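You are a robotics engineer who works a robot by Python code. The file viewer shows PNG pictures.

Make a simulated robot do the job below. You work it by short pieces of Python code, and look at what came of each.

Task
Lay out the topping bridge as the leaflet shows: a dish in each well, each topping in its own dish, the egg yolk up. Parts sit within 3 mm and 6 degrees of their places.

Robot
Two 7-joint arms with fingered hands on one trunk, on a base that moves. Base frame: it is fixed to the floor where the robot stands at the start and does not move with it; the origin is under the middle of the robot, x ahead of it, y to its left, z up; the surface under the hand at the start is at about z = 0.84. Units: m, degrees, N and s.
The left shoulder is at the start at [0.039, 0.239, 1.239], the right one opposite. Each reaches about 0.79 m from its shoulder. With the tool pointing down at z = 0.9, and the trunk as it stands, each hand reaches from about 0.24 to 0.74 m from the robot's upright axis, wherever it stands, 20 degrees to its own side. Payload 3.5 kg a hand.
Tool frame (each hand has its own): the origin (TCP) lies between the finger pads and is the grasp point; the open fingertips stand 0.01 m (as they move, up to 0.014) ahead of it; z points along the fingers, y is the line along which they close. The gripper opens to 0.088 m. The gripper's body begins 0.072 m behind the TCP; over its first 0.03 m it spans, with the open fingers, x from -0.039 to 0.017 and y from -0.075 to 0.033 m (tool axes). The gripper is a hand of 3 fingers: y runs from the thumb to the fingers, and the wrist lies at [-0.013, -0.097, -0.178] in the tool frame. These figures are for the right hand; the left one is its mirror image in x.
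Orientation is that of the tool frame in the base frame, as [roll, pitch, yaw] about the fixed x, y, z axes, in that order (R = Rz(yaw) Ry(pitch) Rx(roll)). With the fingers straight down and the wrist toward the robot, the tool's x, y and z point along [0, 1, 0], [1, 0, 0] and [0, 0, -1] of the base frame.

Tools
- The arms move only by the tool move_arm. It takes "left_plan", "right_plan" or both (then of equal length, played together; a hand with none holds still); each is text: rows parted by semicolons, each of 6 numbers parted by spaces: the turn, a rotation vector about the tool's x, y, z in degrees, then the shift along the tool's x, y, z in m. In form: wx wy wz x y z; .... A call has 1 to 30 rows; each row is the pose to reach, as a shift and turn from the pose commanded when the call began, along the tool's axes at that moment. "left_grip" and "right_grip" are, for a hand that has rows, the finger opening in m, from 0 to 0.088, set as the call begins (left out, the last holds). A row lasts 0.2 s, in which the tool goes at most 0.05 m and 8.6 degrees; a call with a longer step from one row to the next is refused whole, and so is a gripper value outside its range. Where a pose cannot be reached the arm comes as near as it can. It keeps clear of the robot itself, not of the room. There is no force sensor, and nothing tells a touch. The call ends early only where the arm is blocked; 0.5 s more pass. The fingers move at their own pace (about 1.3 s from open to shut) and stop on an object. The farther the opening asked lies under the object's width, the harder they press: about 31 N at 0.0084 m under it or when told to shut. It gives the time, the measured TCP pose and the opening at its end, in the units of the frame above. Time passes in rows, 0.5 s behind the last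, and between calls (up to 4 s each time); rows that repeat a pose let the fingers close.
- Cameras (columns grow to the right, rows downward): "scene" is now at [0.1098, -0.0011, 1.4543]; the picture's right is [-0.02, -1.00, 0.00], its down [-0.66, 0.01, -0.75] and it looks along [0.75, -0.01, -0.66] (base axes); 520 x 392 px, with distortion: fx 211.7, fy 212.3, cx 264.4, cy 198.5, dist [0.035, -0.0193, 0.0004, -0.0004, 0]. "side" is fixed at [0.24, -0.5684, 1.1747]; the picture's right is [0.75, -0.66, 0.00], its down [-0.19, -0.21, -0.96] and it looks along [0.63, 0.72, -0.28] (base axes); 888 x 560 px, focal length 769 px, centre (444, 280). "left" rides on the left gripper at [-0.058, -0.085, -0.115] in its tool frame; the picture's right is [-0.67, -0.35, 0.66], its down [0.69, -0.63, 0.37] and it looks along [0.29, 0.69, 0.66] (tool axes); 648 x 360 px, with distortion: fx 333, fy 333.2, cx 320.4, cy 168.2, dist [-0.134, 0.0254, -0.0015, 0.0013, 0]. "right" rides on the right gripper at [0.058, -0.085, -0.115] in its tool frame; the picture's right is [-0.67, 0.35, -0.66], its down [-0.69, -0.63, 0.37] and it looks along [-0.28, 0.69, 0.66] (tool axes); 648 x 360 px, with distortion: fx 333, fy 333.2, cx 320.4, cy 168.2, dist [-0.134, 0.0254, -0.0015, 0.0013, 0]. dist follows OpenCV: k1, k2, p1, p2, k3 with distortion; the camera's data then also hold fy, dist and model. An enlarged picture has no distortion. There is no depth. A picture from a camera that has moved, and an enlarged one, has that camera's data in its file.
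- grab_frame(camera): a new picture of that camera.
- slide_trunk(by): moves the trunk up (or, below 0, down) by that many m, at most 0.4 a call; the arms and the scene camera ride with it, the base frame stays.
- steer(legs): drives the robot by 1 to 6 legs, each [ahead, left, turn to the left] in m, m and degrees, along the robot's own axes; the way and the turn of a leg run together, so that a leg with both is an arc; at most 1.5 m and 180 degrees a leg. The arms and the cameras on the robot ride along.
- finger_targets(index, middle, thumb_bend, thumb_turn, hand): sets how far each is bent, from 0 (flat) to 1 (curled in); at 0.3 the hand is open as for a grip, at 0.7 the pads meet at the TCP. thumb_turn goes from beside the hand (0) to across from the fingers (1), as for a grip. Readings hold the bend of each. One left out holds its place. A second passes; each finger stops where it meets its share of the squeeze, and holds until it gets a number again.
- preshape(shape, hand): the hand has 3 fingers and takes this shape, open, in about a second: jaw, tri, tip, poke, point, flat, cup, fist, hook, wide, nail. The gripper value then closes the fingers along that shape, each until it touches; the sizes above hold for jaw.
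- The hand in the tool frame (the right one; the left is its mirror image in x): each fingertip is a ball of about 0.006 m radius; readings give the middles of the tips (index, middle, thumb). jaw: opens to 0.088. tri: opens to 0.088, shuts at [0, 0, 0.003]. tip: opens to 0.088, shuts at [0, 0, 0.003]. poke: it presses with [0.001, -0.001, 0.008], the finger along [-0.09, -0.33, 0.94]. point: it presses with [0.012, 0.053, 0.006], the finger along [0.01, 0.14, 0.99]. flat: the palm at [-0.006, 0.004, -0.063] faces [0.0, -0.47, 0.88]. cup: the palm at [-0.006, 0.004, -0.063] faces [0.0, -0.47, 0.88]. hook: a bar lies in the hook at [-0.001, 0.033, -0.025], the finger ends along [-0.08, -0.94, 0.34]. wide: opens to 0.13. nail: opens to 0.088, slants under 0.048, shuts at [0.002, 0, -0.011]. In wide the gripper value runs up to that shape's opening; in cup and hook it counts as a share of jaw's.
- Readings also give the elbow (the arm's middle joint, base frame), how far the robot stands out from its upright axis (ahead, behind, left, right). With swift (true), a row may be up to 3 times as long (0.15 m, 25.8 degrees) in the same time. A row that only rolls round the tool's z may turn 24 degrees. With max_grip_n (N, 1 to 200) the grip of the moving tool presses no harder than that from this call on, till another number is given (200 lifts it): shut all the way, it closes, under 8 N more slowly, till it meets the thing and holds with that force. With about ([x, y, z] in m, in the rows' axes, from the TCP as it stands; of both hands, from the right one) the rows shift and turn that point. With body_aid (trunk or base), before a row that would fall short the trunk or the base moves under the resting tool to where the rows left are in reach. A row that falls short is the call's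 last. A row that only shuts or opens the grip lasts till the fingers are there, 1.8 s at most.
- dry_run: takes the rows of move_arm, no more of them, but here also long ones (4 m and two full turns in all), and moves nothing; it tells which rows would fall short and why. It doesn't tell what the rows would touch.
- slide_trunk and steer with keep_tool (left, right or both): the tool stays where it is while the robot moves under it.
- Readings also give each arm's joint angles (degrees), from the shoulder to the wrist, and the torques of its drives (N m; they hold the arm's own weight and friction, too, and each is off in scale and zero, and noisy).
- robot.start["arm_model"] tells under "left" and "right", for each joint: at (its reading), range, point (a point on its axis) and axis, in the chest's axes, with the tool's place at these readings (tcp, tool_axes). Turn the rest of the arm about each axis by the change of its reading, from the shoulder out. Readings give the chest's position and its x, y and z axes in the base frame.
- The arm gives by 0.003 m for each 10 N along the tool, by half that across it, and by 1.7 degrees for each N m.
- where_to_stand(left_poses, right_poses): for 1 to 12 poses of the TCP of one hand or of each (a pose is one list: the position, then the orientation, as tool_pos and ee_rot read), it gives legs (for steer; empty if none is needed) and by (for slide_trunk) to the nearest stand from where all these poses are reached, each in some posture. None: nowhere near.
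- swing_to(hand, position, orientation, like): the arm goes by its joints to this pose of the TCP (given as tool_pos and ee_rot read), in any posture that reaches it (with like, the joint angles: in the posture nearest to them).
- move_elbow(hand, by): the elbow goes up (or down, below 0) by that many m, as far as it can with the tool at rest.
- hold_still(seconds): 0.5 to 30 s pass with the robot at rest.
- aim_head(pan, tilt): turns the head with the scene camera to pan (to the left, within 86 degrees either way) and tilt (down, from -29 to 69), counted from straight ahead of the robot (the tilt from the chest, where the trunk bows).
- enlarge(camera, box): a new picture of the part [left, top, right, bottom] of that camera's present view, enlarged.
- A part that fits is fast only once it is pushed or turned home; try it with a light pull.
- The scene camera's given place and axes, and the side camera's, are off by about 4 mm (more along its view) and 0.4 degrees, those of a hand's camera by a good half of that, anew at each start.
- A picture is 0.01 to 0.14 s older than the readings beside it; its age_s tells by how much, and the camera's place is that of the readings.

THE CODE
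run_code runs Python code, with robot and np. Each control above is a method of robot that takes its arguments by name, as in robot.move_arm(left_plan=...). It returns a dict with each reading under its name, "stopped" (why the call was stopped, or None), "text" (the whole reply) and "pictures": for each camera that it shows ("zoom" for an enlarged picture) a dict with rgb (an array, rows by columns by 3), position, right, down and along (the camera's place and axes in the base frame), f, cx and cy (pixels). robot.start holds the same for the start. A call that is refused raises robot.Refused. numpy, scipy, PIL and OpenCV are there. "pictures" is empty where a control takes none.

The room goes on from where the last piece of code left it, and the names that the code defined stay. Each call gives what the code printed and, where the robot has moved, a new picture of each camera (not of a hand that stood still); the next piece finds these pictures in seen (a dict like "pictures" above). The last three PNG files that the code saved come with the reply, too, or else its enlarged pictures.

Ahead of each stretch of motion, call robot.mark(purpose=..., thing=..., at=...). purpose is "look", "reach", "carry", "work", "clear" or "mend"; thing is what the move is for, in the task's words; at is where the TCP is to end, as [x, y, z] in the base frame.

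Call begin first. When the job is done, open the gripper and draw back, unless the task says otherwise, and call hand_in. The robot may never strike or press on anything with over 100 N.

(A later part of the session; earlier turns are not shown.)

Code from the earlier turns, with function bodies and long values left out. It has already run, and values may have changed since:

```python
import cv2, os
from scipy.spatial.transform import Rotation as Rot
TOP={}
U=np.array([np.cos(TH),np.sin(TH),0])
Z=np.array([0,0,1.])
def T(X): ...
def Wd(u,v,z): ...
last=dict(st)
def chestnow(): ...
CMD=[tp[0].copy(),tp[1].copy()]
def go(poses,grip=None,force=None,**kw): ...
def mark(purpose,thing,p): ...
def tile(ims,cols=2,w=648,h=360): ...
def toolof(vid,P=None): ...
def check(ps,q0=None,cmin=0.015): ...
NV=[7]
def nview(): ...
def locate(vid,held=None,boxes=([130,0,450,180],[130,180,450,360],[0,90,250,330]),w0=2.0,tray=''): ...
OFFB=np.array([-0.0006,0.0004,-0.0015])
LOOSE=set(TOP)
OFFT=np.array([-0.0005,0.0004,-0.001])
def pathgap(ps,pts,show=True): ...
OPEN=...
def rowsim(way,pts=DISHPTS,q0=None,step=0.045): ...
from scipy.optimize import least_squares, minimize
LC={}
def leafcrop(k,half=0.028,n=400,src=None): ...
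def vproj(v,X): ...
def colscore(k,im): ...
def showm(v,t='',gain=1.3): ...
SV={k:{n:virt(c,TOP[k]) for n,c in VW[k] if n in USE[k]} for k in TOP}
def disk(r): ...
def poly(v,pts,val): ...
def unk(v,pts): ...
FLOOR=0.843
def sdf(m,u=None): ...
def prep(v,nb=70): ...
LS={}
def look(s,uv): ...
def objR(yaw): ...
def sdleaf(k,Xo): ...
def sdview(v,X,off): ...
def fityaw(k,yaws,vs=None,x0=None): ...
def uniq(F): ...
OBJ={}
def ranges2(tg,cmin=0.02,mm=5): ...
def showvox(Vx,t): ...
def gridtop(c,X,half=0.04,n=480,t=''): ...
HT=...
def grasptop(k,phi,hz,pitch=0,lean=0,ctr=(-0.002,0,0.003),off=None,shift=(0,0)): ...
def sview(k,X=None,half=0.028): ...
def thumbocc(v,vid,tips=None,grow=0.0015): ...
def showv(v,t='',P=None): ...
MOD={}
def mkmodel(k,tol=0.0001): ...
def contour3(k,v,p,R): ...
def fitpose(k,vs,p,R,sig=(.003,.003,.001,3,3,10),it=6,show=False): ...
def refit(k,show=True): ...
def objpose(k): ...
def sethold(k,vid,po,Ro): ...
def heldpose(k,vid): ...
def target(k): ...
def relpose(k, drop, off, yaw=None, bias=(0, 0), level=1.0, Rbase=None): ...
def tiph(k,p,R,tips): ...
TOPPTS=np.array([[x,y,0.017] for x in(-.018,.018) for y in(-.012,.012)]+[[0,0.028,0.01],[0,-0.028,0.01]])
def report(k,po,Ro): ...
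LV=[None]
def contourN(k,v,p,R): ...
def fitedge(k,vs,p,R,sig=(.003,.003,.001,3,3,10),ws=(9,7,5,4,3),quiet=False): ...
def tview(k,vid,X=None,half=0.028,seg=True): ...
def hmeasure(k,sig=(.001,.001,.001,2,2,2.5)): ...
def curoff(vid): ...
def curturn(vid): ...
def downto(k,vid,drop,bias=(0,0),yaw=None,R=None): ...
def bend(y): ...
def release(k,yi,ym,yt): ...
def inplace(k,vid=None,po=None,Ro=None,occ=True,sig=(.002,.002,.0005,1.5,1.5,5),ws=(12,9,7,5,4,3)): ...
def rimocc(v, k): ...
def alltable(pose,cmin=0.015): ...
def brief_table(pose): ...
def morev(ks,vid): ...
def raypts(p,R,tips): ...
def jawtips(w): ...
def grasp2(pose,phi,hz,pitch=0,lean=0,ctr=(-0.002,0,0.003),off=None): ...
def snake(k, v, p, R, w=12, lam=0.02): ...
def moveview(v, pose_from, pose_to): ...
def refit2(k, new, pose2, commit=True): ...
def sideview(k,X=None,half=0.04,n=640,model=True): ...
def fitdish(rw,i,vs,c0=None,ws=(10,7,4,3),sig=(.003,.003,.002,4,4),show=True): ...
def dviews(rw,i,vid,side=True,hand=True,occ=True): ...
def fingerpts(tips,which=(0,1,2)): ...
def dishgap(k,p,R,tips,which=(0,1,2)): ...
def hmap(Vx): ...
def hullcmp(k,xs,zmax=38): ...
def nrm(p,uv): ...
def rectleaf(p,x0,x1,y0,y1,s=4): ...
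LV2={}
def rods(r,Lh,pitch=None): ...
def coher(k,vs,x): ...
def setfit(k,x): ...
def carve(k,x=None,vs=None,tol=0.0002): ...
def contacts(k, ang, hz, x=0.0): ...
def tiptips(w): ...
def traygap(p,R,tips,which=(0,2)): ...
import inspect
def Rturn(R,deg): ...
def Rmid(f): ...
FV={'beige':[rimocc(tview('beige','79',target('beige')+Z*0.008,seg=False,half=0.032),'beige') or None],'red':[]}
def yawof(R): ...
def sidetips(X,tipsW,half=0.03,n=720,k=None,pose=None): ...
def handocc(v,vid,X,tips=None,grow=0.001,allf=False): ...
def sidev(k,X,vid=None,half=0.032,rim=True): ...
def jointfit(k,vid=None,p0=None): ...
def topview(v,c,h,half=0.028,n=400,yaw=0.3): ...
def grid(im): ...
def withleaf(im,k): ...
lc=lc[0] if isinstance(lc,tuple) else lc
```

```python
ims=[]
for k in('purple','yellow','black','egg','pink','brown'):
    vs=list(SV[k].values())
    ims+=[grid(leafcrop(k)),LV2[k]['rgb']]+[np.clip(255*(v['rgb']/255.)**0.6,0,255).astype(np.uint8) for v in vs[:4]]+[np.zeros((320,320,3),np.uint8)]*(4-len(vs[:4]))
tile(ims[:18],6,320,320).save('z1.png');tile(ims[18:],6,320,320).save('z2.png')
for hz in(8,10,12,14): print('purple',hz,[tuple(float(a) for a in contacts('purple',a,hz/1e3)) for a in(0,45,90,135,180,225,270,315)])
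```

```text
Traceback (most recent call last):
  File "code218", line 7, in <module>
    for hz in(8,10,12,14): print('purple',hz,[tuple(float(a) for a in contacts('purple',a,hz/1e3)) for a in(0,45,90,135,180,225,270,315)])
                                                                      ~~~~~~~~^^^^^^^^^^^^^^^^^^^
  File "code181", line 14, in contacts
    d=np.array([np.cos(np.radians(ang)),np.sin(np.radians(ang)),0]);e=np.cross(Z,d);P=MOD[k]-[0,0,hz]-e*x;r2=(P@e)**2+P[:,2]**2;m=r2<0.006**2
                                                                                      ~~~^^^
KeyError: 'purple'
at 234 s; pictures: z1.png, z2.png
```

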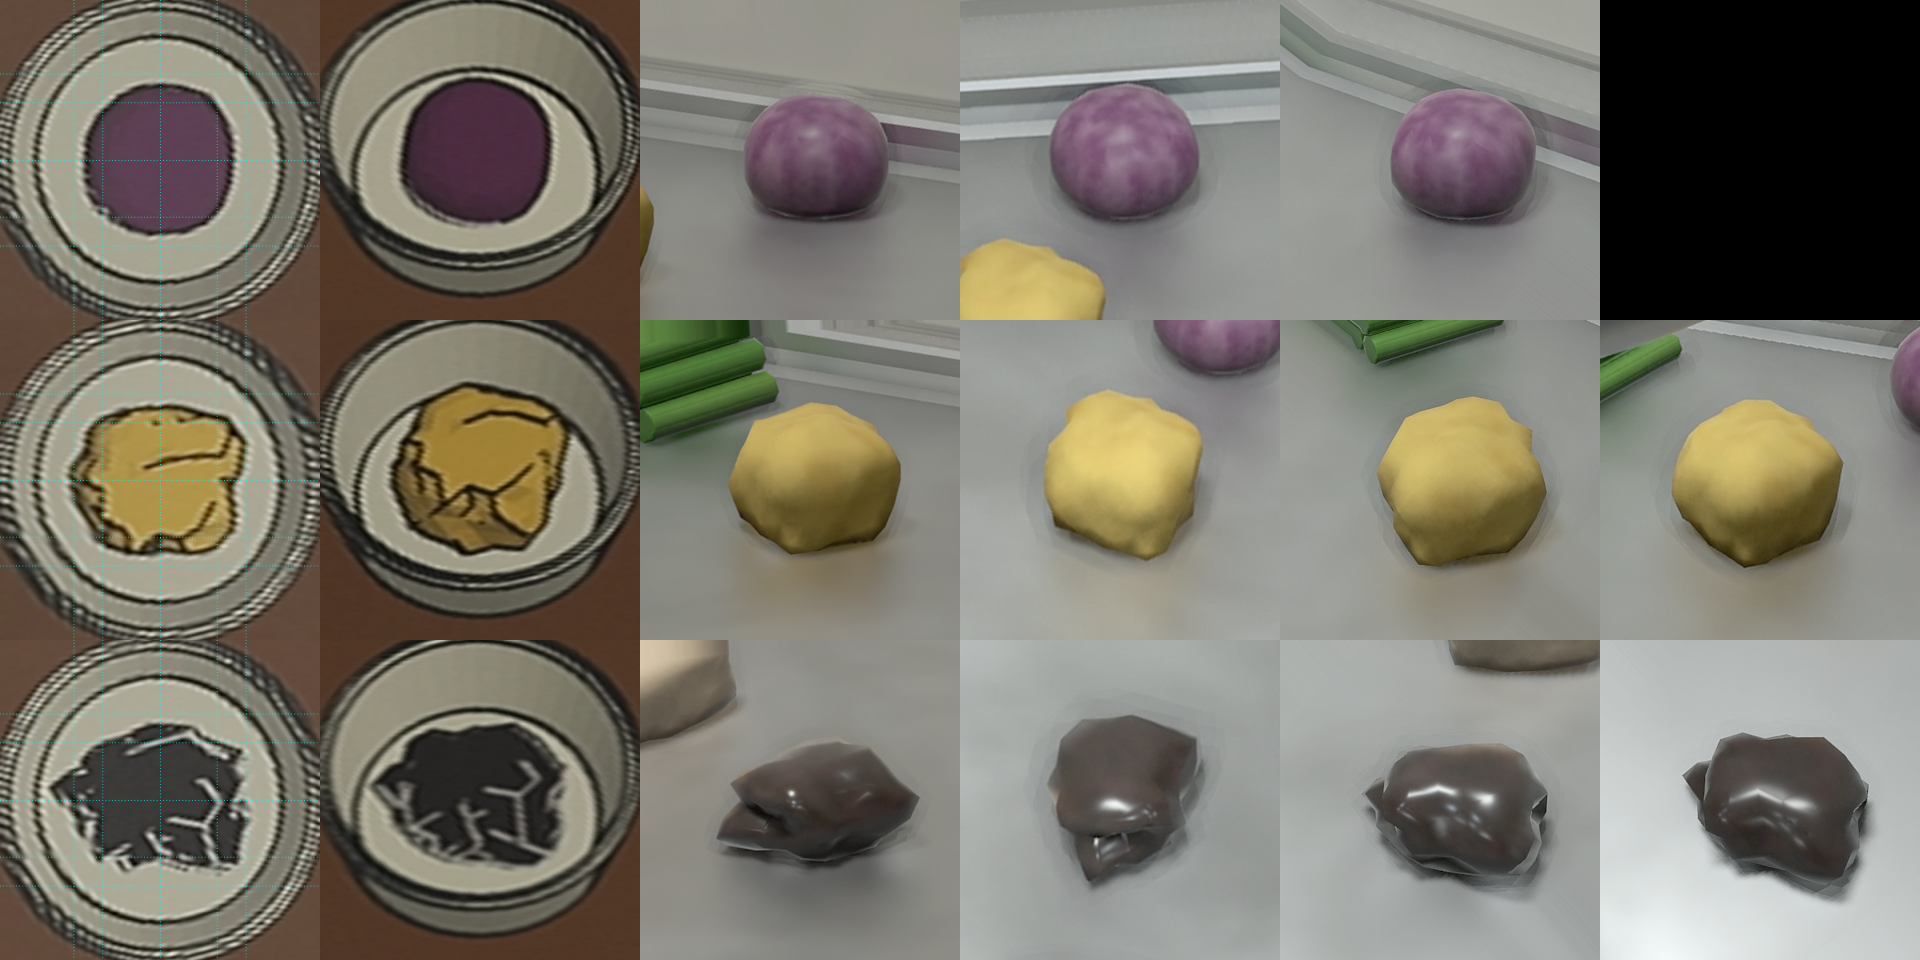

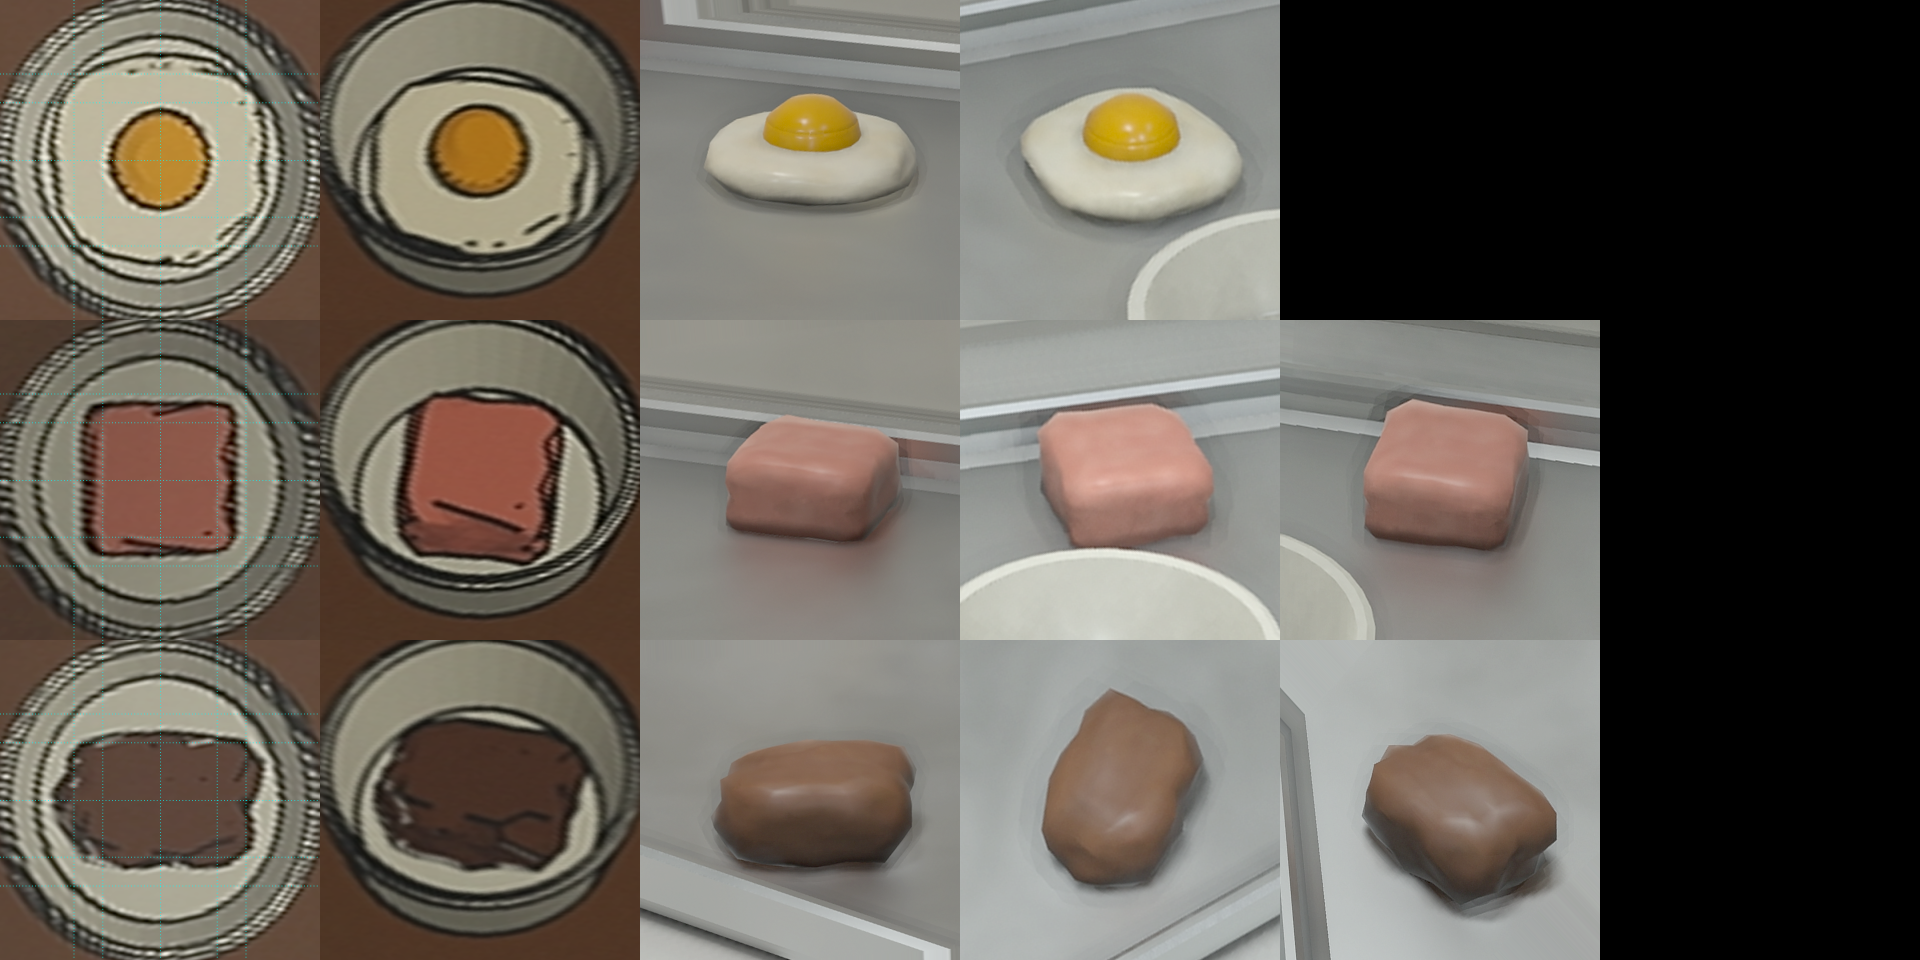

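```python
def revmodel(x,step=0.0004):
    R_,zc,ht,nt,hb,nb=x;th=np.linspace(-np.pi/2,np.pi/2,400);up=th>0
    n=np.where(up,nt,nb);r=R_*np.abs(np.cos(th))**(2/n);z=zc+np.sign(th)*np.where(up,ht,hb)*np.abs(np.sin(th))**(2/n);z=np.maximum(z,0)
    s=np.r_[0,np.cumsum(np.hypot(np.diff(r),np.diff(z)))];si=np.linspace(0,s[-1],int(s[-1]/step));return np.interp(si,s,r),np.interp(si,s,z)
def revpts(r,z,na=None):
    return np.concatenate([np.c_[a*np.cos(t),a*np.sin(t),b+0*t] for a,b in zip(r,z) for t in [np.linspace(0,2*np.pi,na or max(4,int(2*np.pi*a/0.0004)),endpoint=False)]])
vs=list(SV['purple'].values());dirs=np.c_[np.cos(np.radians(np.arange(0,360,10))),np.sin(np.radians(np.arange(0,360,10)))]
sup=[(np.argwhere(v['m'])[:,::-1]@dirs.T).max(0)+0.4 for v in vs]
def res(z):
    x=z[:6]*[.001,.001,.001,1,.001,1];P=revpts(*revmodel(x,0.0006),na=48)+np.r_[OBJ['purple'][:2]+z[6:8]*.001,FLOOR]
    return np.r_[np.concatenate([((vproj(v,P)+z[8+2*i:10+2*i])@dirs.T).max(0)-s for i,(v,s) in enumerate(zip(vs,sup))]),z[8:]*0.4]
f=least_squares(res,np.r_[12.5,9,10,2.4,10,2.4,np.full(8,0.01)],diff_step=None,x_scale=1,loss='soft_l1',max_nfev=40);print(f.x.round(2),np.std(f.fun))
rz=revmodel(f.x[:6]*[.001,.001,.001,1,.001,1]);MOD['purple']=revpts(*rz);HT['purple']=rz[1].max();OBJ['purple'][:2]+=f.x[6:8]*.001;TOP['purple'][:2]=OBJ['purple'][:2];print(T(np.r_[OBJ['purple'][:2],0]),HT['purple'],rz[0][rz[1]<=0].max())
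for hz in(10,12,13,14,15,16): print(hz,contacts('purple',0,hz/1e3))
cp,cR=chestnow()
for phi in(60,70,80,90):
  for lean in(-10,-16):
    p,R=grasptop('purple',phi,0.0135,0,lean,ctr=(0,0,0.003));print(phi,lean,'pick',brief_table((p,R)),traygap(p+OFFT,R,tiptips(0.036)))
    p2_,R2_=grasp2((target('purple')+Z*0.006,None),phi,0.0135,0,lean,ctr=(0,0,0.003));print('      place',brief_table((p2_,R2_)))
```

```text
[12.9   7.75 11.22  2.67 10.3   2.27  0.73  0.59 -0.24  2.15  1.62  4.75  1.35 -1.23] 1.370995324835928
[ 1.01013494 -0.2053116   0.        ] 0.018968410144978597 0.008932125149682574
10 (np.float64(18.8), 3, 0)
12 (np.float64(18.6), 8, 0)
13 (np.float64(18.4), 11, 0)
14 (np.float64(18.2), 14, 0)
15 (np.float64(17.9), 19, 0)
16 (np.float64(17.5), 22, 0)
60 -10 pick -40:b28 j29 -31:b28 j25 -25:b28 j23 -16:b28 j19 -3:b28 j14 1:b28 j12 18:b28 j7 21:b28 j7 q4=53 (array([-0.3, 25.7]), array([5.3, 5.3]))
      place -48:l32 j21 -40:l32 j21 -25:l32 j21 -13:l32 j15 -4:l32 j11 2:l32 j7 q4=123
60 -16 pick -47:b30 j33 -33:b30 j26 -23:b30 j21 -15:b30 j17 -8:b30 j14 5:b30 j9 10:b30 j7 23:b30 j3 q4=60 (array([-0.6, 25.7]), array([5.3, 5.4]))
      place -47:l17 j18 -32:l17 j19 -25:l17 j19 -13:l17 j15 -4:l17 j11 3:l17 j8 15:l17 j3 q4=125
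70 -10 pick -45:b36 j31 -32:b36 j27 -25:b36 j24 -15:b36 j20 -5:b36 j17 4:b36 j15 16:b36 j9 21:b36 j3 q4=43 (array([ 4.1, 22. ]), array([5.3, 5.3]))
      place -43:l48 j23 -37:l48 j24 -25:l48 j21 -15:l48 j16 -4:l48 j10 5:l48 j5 q4=120
70 -16 pick -42:b38 j30 -31:b38 j25 -23:b38 j22 -14:b38 j18 -5:b38 j15 4:b38 j11 17:b38 j8 25:b38 j3 q4=53 (array([ 3.8, 21.9]), array([5.3, 5.4]))
      place -44:l33 j20 -35:l33 j21 -25:l33 j20 -13:l33 j14 -3:l33 j9 3:l33 j6 12:l32 j3 q4=123
80 -10 pick -42:b44 j27 -34:b44 j27 -25:b44 j27 -11:b44 j23 -5:b44 j22 9:b44 j8 11:b44 j6 q4=29 (array([ 8.9, 18.1]), array([5.3, 5.3]))
      place -42:l64 j26 -34:l64 j26 -25:l64 j21 -17:l64 j17 -1:l64 j8 5:l64 j5 10:l63 j3 q4=116
80 -16 pick -45:b46 j31 -32:b46 j27 -22:b46 j23 -13:b46 j20 -5:b46 j17 0:b46 j16 12:b46 j10 19:b46 j3 q4=43 (array([ 8.6, 17.9]), array([5.3, 5.4]))
      place -46:l49 j23 -35:l49 j23 -24:l49 j20 -13:l49 j14 -6:l49 j11 3:l49 j6 q4=119
90 -10 pick none (array([13.9, 13.9]), array([5.3, 5.3]))
      place -42:l79 j30 -34:l79 j27 -25:l79 j22 -15:l79 j16 -6:l79 j11 11:l79 j3 q4=112
90 -16 pick -45:b48 j26 -34:b48 j26 -23:b48 j26 -15:b48 j24 -6:b48 j20 8:b48 j6 47:b48 j3 q4=28 (array([13.7, 13.7]), array([5.3, 5.4]))
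      place -44:l65 j26 -36:l65 j26 -25:l65 j21 -15:l65 j16 -5:l65 j10 7:l65 j4 q4=116
at 234 s; pictures: none, as the robot has not moved
```

```python
DEPTH=0.0169
OFFT=Wd(-0.0010,0.0008,-0.0016)-Wd(0,0,0)
k='purple';pg,Rg=grasptop(k,75,0.0143,0,-10,ctr=(0,-0.0004,0.003))
R0=CMD[1];tot=Rot.from_matrix(Rg@R0.T).as_rotvec(degrees=True)
way=[tuple(CMD),(Wd(0.896,0.075,0.955),Rmid(0.13)),(Wd(0.92,-0.04,0.95),Rmid(0.5)),(Wd(0.985,-0.175,0.915),Rmid(0.9)),(pg+Z*0.028,Rg),(pg+Z*0.006,Rg)]
ps,qq=rowsim(way,OPEN);print((pathgap(ps,OPEN,False)*1e3).round(0),qq[:,3].min())
assert check(ps)
mark('reach','purple topping',pg);go(ps,grip=0.034,force=3)
def pickview(k,pose,sig=(.002,.002,.0003,.3,.3,1.5),side=True):
    vid=nview();ob=locate(vid,w0=3.0)
    v=thumbocc(tview(k,vid,pose[0]+Z*0.008,seg=False),vid)
    p2,R2,ims=fitedge(k,[v],*pose,sig=sig)
    p,R=toolof(vid);tips=np.array(last['right_fingertips']);tips=tips[tips[:,2]>-0.02]
    print('tips in object frame',((p+tips@R.T-p2)@R2*1e3).round(1).tolist(),'object in tool frame',(R.T@(p2-p)*1e3).round(1))
    vs=sidev(k,pose[0]+Z*0.008,vid,half=0.028,rim=False);pS,RS,_=fitedge(k,[vs],*pose,sig=sig,quiet=True)
    tile(ims+[sidetips(pS+Z*0.012,pS+(p+tips@R.T-p2),k=k,pose=(pS,RS),half=0.034)],2,720,720).save('z1.png');LV[0]=v
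    return vid,(p2,R2)
vid,pose=pickview(k,objpose(k))
nv=morev(['yellow','green','pink'],vid)
```

```text
15 rows q [-43.  47.  61.  39. 125. -77. -74.] sw -19 leaf [58, 85, 106, 121, 132, 142, 151, 160, 163, 165, 166, 165, 162, 155, 147] {'back': 0.031} gap 0.020
[ 7. 20. 38. 37. 59. 58. 81. 93. 89. 83. 52. 45. 30. 32. 13.] 39.12078734419612
15 rows; pred q [-43.  47.  61.  39. 125. -77. -74.] sw -19 jm 11 {'leaf': 0.058, 'back': 0.031, 'table': 0.023} every row is in reach
t 237.6 stop None | TCP(uvz) [ 1.0095 -0.2062  0.8697] phi 75.1 zax [ 0.162 -0.045 -0.986] w 0.0354 | q [-42.3, 46.0, 65.6, 39.4, 121.8, -79.9, -71.9] elb [ 0.692 -0.246  1.114] chest z 1.2384
EXTRA {"right joints allow a turn about the tool's z of": [50.0, -10.0]}
   err mm [-1.2 -0.6  1.8] deg [ 0.08  0.3  -0.1 ] swivel -24 leaf 0.148 tips [[0.0001, 0.0224, 0.0023], [-0.0066, -0.0024, -0.0406], [-0.0004, -0.0246, 0.0015]]
Traceback (most recent call last):
  File "code220", line 11, in pickview
    vid=nview();ob=locate(vid,w0=3.0)
                   ~~~~~~^^^^^^^^^^^^
  File "code76", line 19, in locate
    sg=bundle(['v'+vid]+ks,use,verbose=False)
  File "code39", line 54, in bundle
    rs=least_squares(f,x0,x_scale=1e-3,max_nfev=25);PAR.update(un(rs.x))
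  File "code39", line 50, in f
    P=un(x);r=np.concatenate([resid(o,P) for o in obs]);r=np.sign(r)*np.sqrt(np.log1p(r*r))*0.45
              ~~~~~~~~~~~~~~^^^^^^^^^^^^^^^^^^^^^^^^^^^
ValueError: need at least one array to concatenate
at 238 s; pictures: scene, right, side, 1278_zoom.png, 1279_zoom.png, 1280_zoom.png
```

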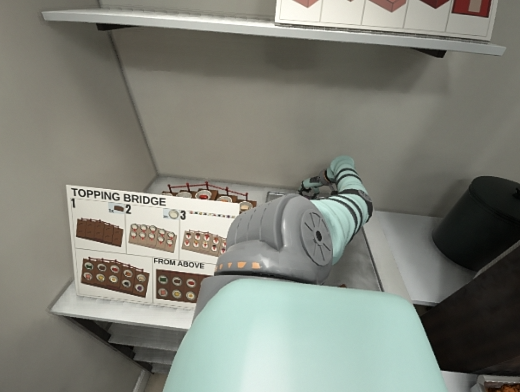

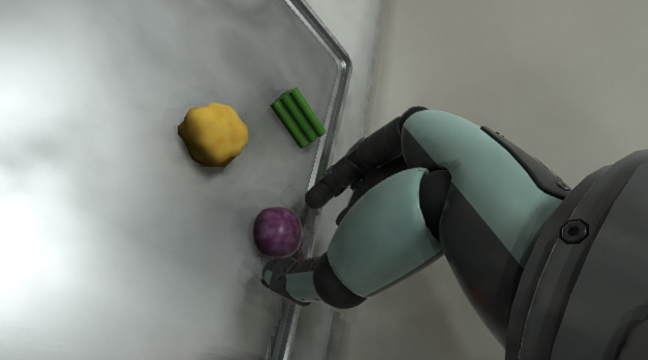

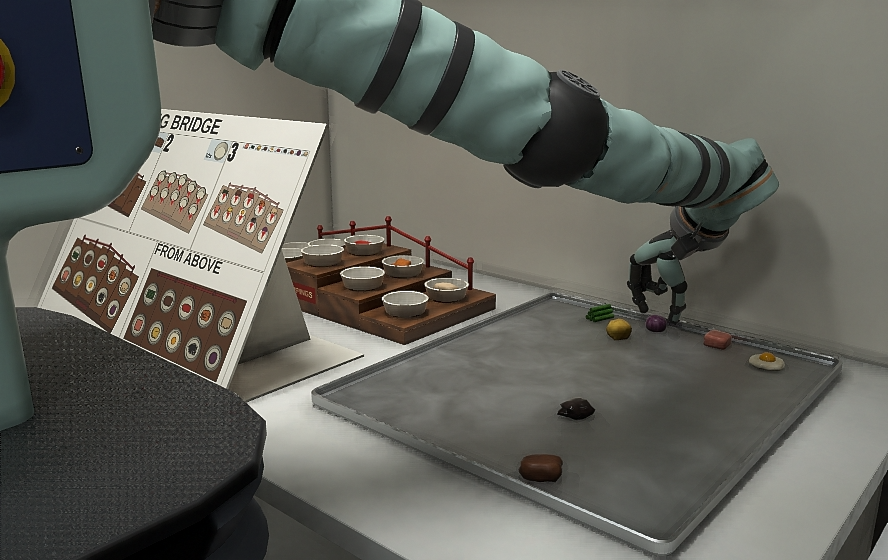

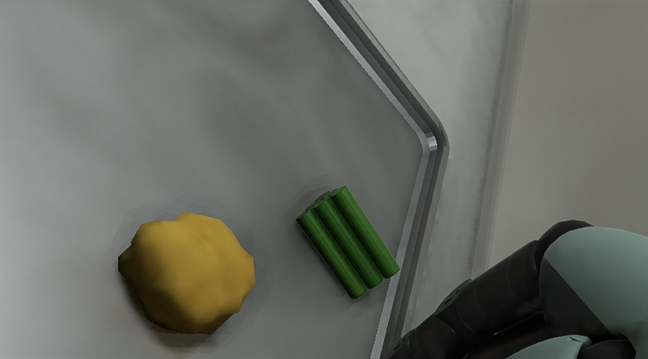

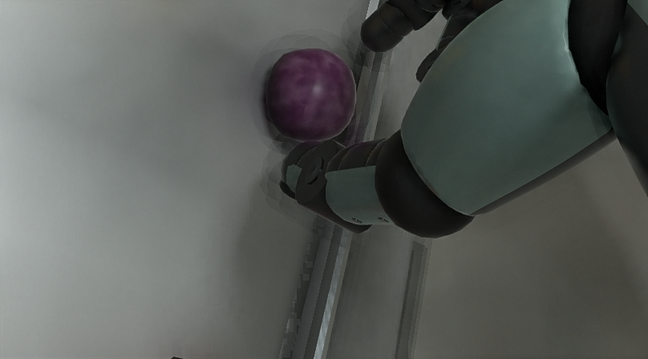

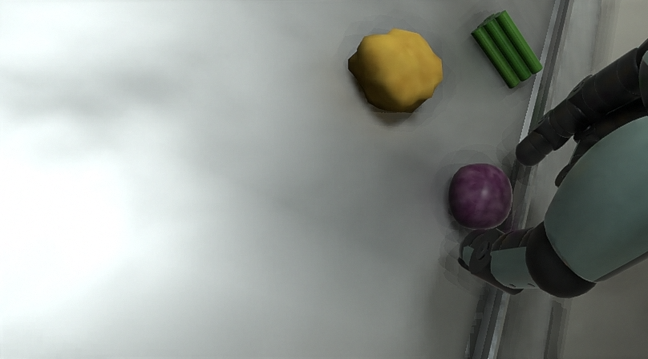

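```python
def loc0(vid):
    try: return locate(vid,w0=3.0)
    except ValueError: print('view',vid,'no bridge in view; true-cmd',(T(curoff(vid))*1e3).round(1));return []
def pickview(k,pose,sig=(.002,.002,.0003,.3,.3,1.5),vid=None):
    vid=vid or nview();ob=loc0(vid)
    v=thumbocc(tview(k,vid,pose[0]+Z*0.008,seg=False),vid)
    p2,R2,ims=fitedge(k,[v],*pose,sig=sig)
    p,R=toolof(vid);tips=np.array(last['right_fingertips']);tips=tips[tips[:,2]>-0.02]
    print('tips in object frame',((p+tips@R.T-p2)@R2*1e3).round(1).tolist(),'object in tool frame',(R.T@(p2+Z*0.012-p)*1e3).round(1))
    vs=sidev(k,pose[0]+Z*0.008,vid,half=0.028,rim=False);pS,RS,_=fitedge(k,[vs],*pose,sig=sig,quiet=True)
    tile(ims+[sidetips(pS+Z*0.012,pS+(p+tips@R.T-p2),k=k,pose=(pS,RS),half=0.034)],2,720,720).save('z1.png');LV[0]=v
    return vid,(p2,R2)
k='purple';OBJ[k][2]=75
vid,pose=pickview(k,objpose(k),vid=str(NV[0]))
nv=morev(['yellow','green','pink'],vid)
```

```text
view 93 no bridge in view; true-cmd [-1.1 -1.4  0.6]
  edge fit purple d(uvz) mm [-0.3 -0.6  0. ] rot [ 0. -0.  0.] | n 185 med 0.17 mean -0.07 sd [0.2 0.2 0.3] [0.3 0.3 1.5]
tips in object frame [[21.2, -0.3, 23.1], [-25.8, -0.7, 24.0]] object in tool frame [ 2.3  1.2 13.2]
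at 238 s; pictures: z1.png, z2.png
```

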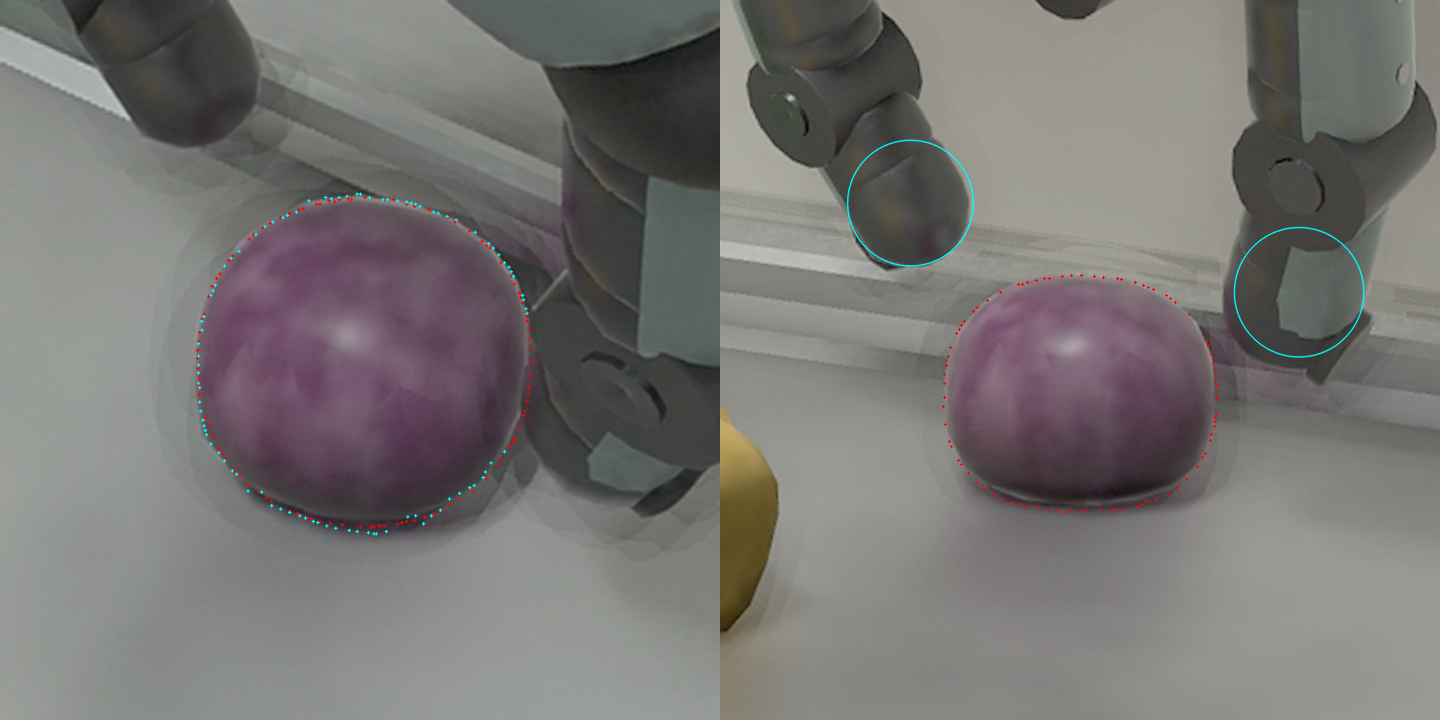

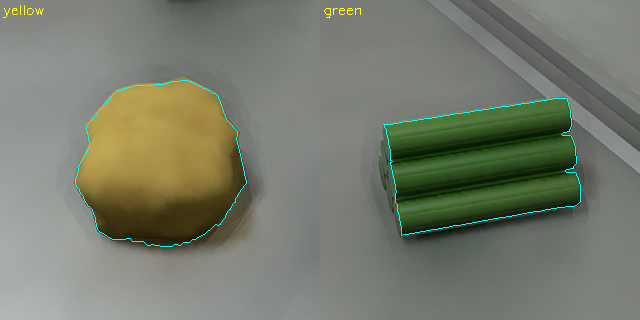

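```python
SV['yellow']['93']=nv['yellow'];GV93=nv['green']
d=pose[1][:,0]*0.0017+pose[1][:,1]*0.0004;p0=CMD[0].copy();p1=p0+d-Z*0.0086;mark('reach','purple topping',p1)
go([(p0+d-Z*0.005,CMD[1]),(p1,CMD[1])])
go([tuple(CMD)],grip=0.0,force=3)
vid,pose2=pickview(k,pose,sig=(.002,.002,.0006,1,1,1));sethold(k,vid,*pose2)
```

```text
t 239.0 stop None | TCP(uvz) [ 1.0104 -0.2044  0.8592] phi 75.1 zax [ 0.162 -0.045 -0.986] w 0.0354 | q [-40.7, 46.3, 65.2, 37.2, 121.1, -79.4, -73.5] elb [ 0.693 -0.237  1.113] chest z 1.2384
EXTRA {"right joints allow a turn about the tool's z of": [50.0, -10.0]}
   err mm [-0.4 -0.6 -0.1] deg [ 0.08  0.3  -0.1 ] swivel -25 leaf 0.144 tips [[0.0001, 0.0224, 0.0023], [-0.0066, -0.0024, -0.0406], [-0.0004, -0.0246, 0.0015]]
t 240.5 stop None | TCP(uvz) [ 1.0104 -0.2044  0.8593] phi 75.1 zax [ 0.162 -0.045 -0.986] w 0.0246 | q [-40.7, 46.4, 65.2, 37.2, 121.1, -79.4, -73.5] elb [ 0.694 -0.241  1.112] chest z 1.2384
EXTRA {"right joints allow a turn about the tool's z of": [50.0, -10.0]}
   err mm [-0.4 -0.6  0. ] deg [ 0.08  0.3  -0.1 ] swivel -25 leaf 0.144 tips [[-0.0003, 0.0176, 0.0035], [-0.0074, -0.0041, -0.043], [0.0001, -0.0169, 0.0019]]
view 94 no bridge in view; true-cmd [-1.9 -0.4 -0.2]
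  edge fit purple d(uvz) mm [-1.   2.   0.2] rot [ 0.1 -0.   0. ] | n 145 med 0.12 mean -0.05 sd [0.4 0.4 0.5] [1. 1. 1.]
tips in object frame [[17.3, -1.0, 12.3], [-17.2, -0.4, 13.9]] object in tool frame [0.8 0.4 3.6]
in hand: base centre [ 2.8  0.4 15.5] a-axis angle -0.2 up [-0.17  -0.004 -0.985]
at 240 s; pictures: scene, right, side, z1.png
```

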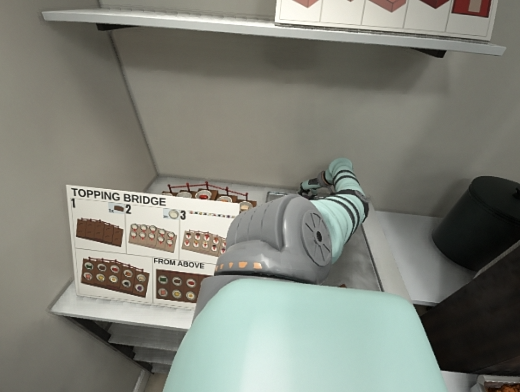

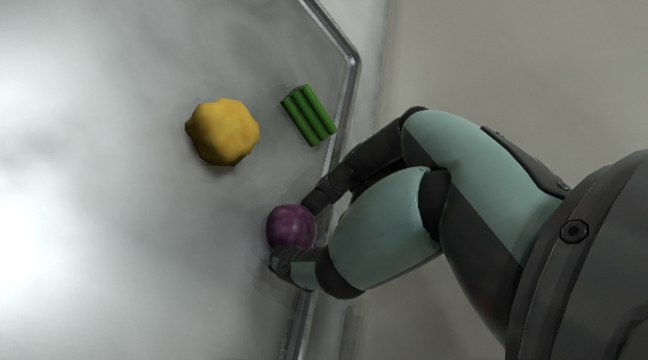

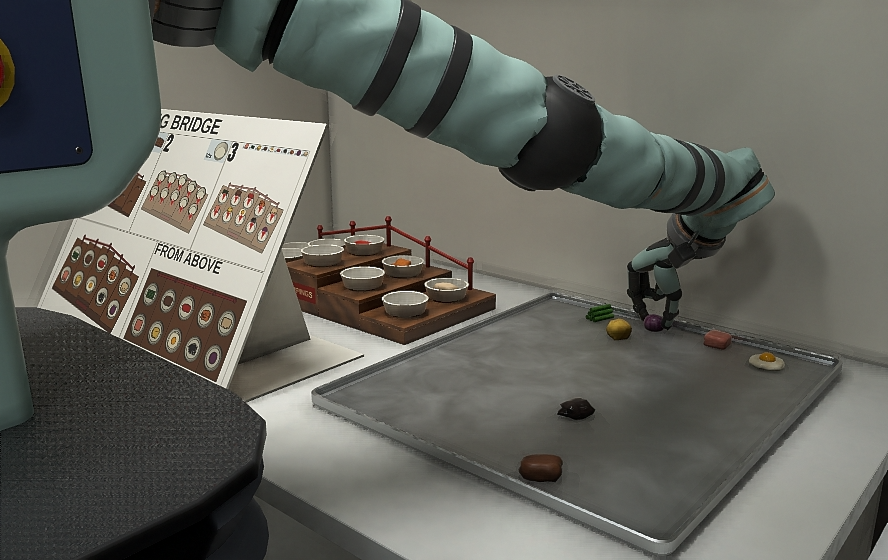

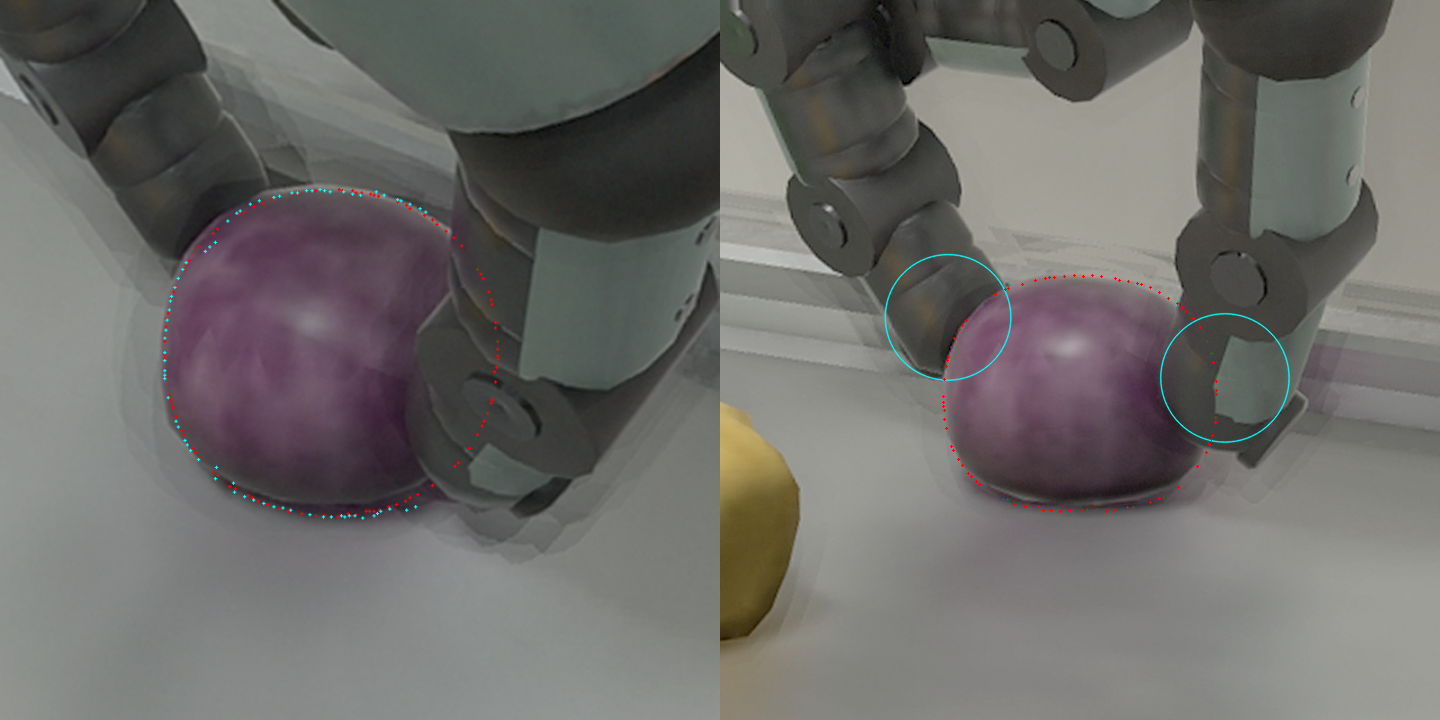

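```python
LOOSE.discard(k);cp,cR=chestnow()
pr,Rr=relpose(k,0.019,OFFB,yaw=80);print(brief_table((pr,Rr)));mark('carry','purple topping',pr)
p0=CMD[0].copy();w0=last['right_width']
go([(p0+Z*0.004,CMD[1]),(p0+Z*0.013-U*0.001,CMD[1]),(p0+Z*0.026-U*0.004,CMD[1])])
assert last['right_width']>w0-0.005
R0=CMD[1];tot=Rot.from_matrix(Rr@R0.T).as_rotvec(degrees=True)
way=[tuple(CMD),(Wd(0.975,-0.17,0.91),Rmid(0.15)),(Wd(0.88,-0.05,0.925),Rmid(0.6)),(pr+Z*0.02+Wd(0.004,-0.008,0)-Wd(0,0,0),Rr),(pr,Rr)]
ps,qq=rowsim(way,TOPPTS);print((pathgap(ps,TOPPTS,False)*1e3).round(0))
assert check(ps)
go(ps)
vid=hmeasure(k,sig=(.001,.001,.001,1,1,.5))
```

```text
-42:l61 j25 -31:l61 j25 -25:l61 j21 -16:l61 j16 -7:l61 j11 3:l61 j5 q4=117
t 241.5 stop None | TCP(uvz) [ 1.0053 -0.2061  0.8865] phi 75.1 zax [ 0.164 -0.047 -0.985] w 0.0246 | q [-45.3, 44.3, 65.9, 46.2, 121.9, -79.7, -67.4] elb [ 0.682 -0.257  1.121] chest z 1.2384
EXTRA {"right joints allow a turn about the tool's z of": [210.0, -20.0]}
   err mm [-1.5 -2.3  1.2] deg [ 0.18  0.2  -0.1 ] swivel -22 leaf 0.158 tips [[-0.0003, 0.0176, 0.0035], [-0.0066, -0.0031, -0.044], [0.0001, -0.0169, 0.0019]]
9 rows q [-49.  33.  43. 118.  77. -61.  -6.] sw -18 leaf [164, 172, 177, 180, 166, 128, 91, 63, 61] {} gap 0.021
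[12. 26. 55. 60. 62. 55. 21. 14. -4.]
9 rows; pred q [-49.  33.  43. 118.  77. -61.  -6.] sw -18 jm 9 {'back': 0.057, 'table': 0.053} every row is in reach
t 244.6 stop None | TCP(uvz) [0.8176 0.0369 0.9012] phi 80.4 zax [ 0.166 -0.03  -0.986] w 0.0222 | q [-44.3, 26.4, 48.5, 118.2, 80.2, -70.6, -9.4] elb [ 0.605 -0.278  1.062] chest z 1.2375
EXTRA {"right joints allow a turn about the tool's z of": [240.0, -240.0]}
   err mm [-0.2 -1.6  2.4] deg [-0.18  0.09 -0.17] swivel -27 leaf 0.064 tips [[-0.0003, 0.0176, 0.0035], [-0.0066, -0.0031, -0.044], [0.0004, -0.0163, 0.002]]
view 95 [-0.8  0.5  0.8 -0.9 -2.2 -1.2] n 519 med 0.33 inl 0.95 | true-cmd uvz [-0.6 -1.5  0.1] [-0.18  0.13 -0.25] {'sB0': [0.7, 0.1], 'sB1': [-0.8, 0.5], 'sB2': [0.7, -1.2], 'sB4': [0.9, -0.4], 'sF0': [-0.4, -0.3], 'sF1': [0.8, -0.3], 'sF2': [0.4, -1.6], 'sF3': [1.0, -1.1], 'sF4': [-0.3, -0.6]}
  edge fit purple d(uvz) mm [-1.   0.9 -1.2] rot [-0.1  0.3  0. ] | n 150 med 0.10 mean 0.07 sd [0.4 0.5 0.6] [1.  1.  0.5]
in hand: base centre [ 4.2  1.1 16.4] a-axis angle -0.2 up [-0.175 -0.002 -0.985]
>> purple off target (uvz mm) [-1.2 -1.1 19.5] yaw 80.0 up [ 0.008 -0.001  1.   ]
tip h [16.  63.9 17.4] gap [10.  58.5  9.9]
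at 245 s; pictures: scene, right, side, z1.png
```

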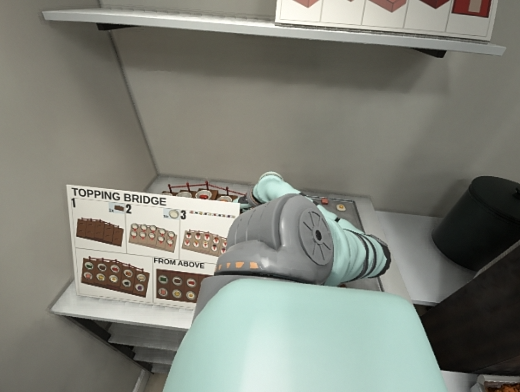

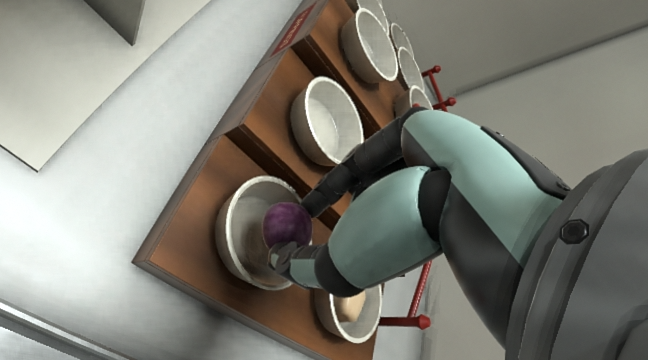

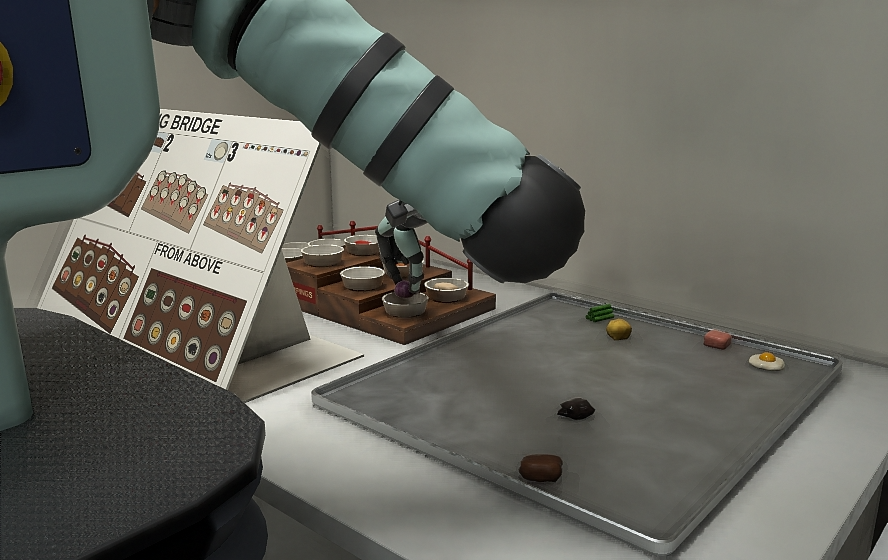

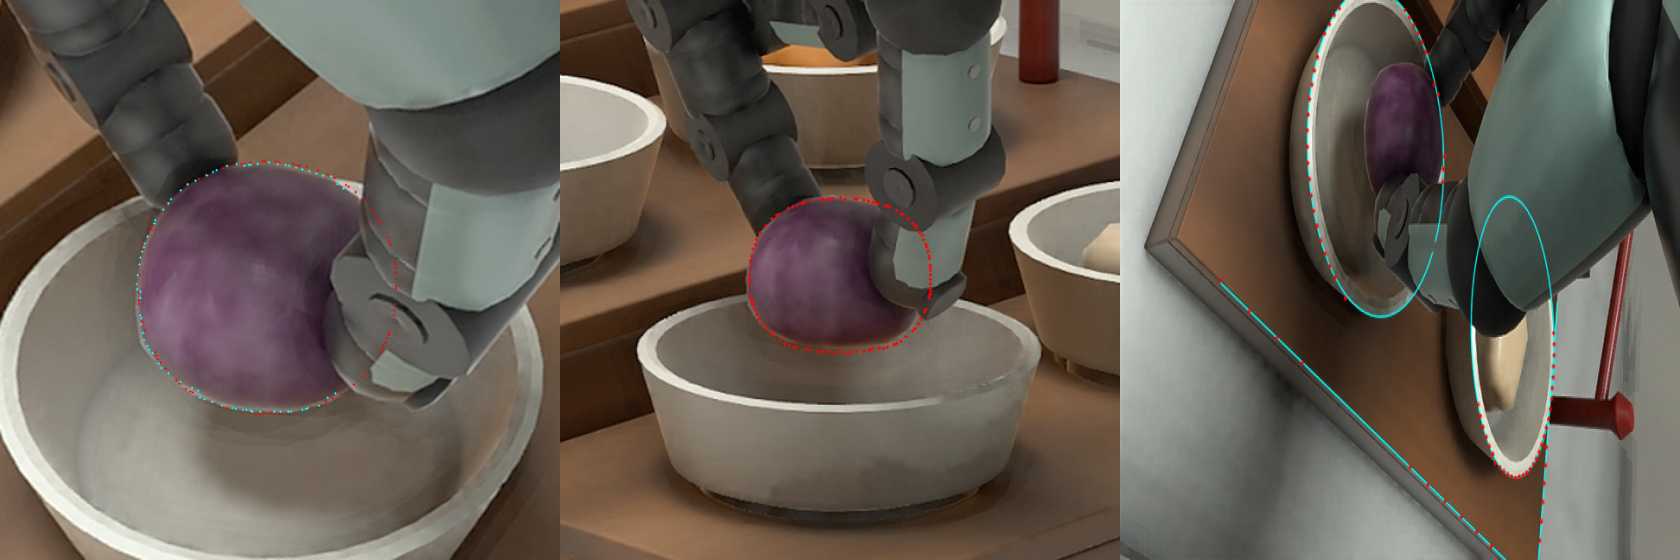

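```python
p,R=toolof(vid);po,Ro=heldpose(k,vid)
d=target(k)+Z*0.0068-po+(OFFB-curoff(vid))*np.array([0,0,0.4])*-1
p1=CMD[0]+d;mark('carry','purple topping',p1)
go([(CMD[0]+d*np.array([1,1,0.5]),CMD[1]),(p1,CMD[1])])
vid=hmeasure(k,sig=(.001,.001,.001,1,1,.5))
p,R=toolof(vid);print(dishgap(k,p,R,tiptips(0.0275),which=(0,2)))
```

```text
t 245.3 stop None | TCP(uvz) [0.8185 0.0392 0.8881] phi 80.4 zax [ 0.166 -0.03  -0.986] w 0.0226 | q [-42.5, 25.3, 47.8, 116.3, 79.0, -70.3, -11.4] elb [ 0.602 -0.274  1.052] chest z 1.2376
EXTRA {"right joints allow a turn about the tool's z of": [240.0, -230.0]}
   err mm [-0.4 -0.4  1.3] deg [-0.18  0.09 -0.17] swivel -29 leaf 0.068 tips [[-0.0003, 0.0176, 0.0035], [-0.0066, -0.0031, -0.044], [0.0001, -0.0165, 0.0021]]
view 96 [ 0.1  0.5 -0.5 -0.2 -1.6  0.2] n 472 med 0.31 inl 0.95 | true-cmd uvz [ 0.2 -0.4 -0.8] [-0.14  0.12 -0.26] {'sB0': [0.8, 0.0], 'sB1': [-0.7, 0.4], 'sB2': [0.6, -1.2], 'sB4': [0.8, -0.3], 'sF1': [0.8, -0.2], 'sF2': [0.3, -1.7], 'sF3': [0.9, -1.0], 'sF4': [-0.4, -0.5]}
  edge fit purple d(uvz) mm [ 0.5  0.1 -0.2] rot [-0.   0.2 -0. ] | n 151 med 0.09 mean 0.05 sd [0.4 0.5 0.6] [1.  1.  0.5]
in hand: base centre [ 3.8  1.2 16.7] a-axis angle -0.2 up [-0.178 -0.001 -0.984]
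>> purple off target (uvz mm) [1.4 1.1 6.3] yaw 80.0 up [0.011 0.    1.   ]
tip h [ 3.1 51.   4.5] gap [ 0.3 47.2  2.7]
[-1.  -0.7]
at 245 s; pictures: scene, right, side, z1.png
```

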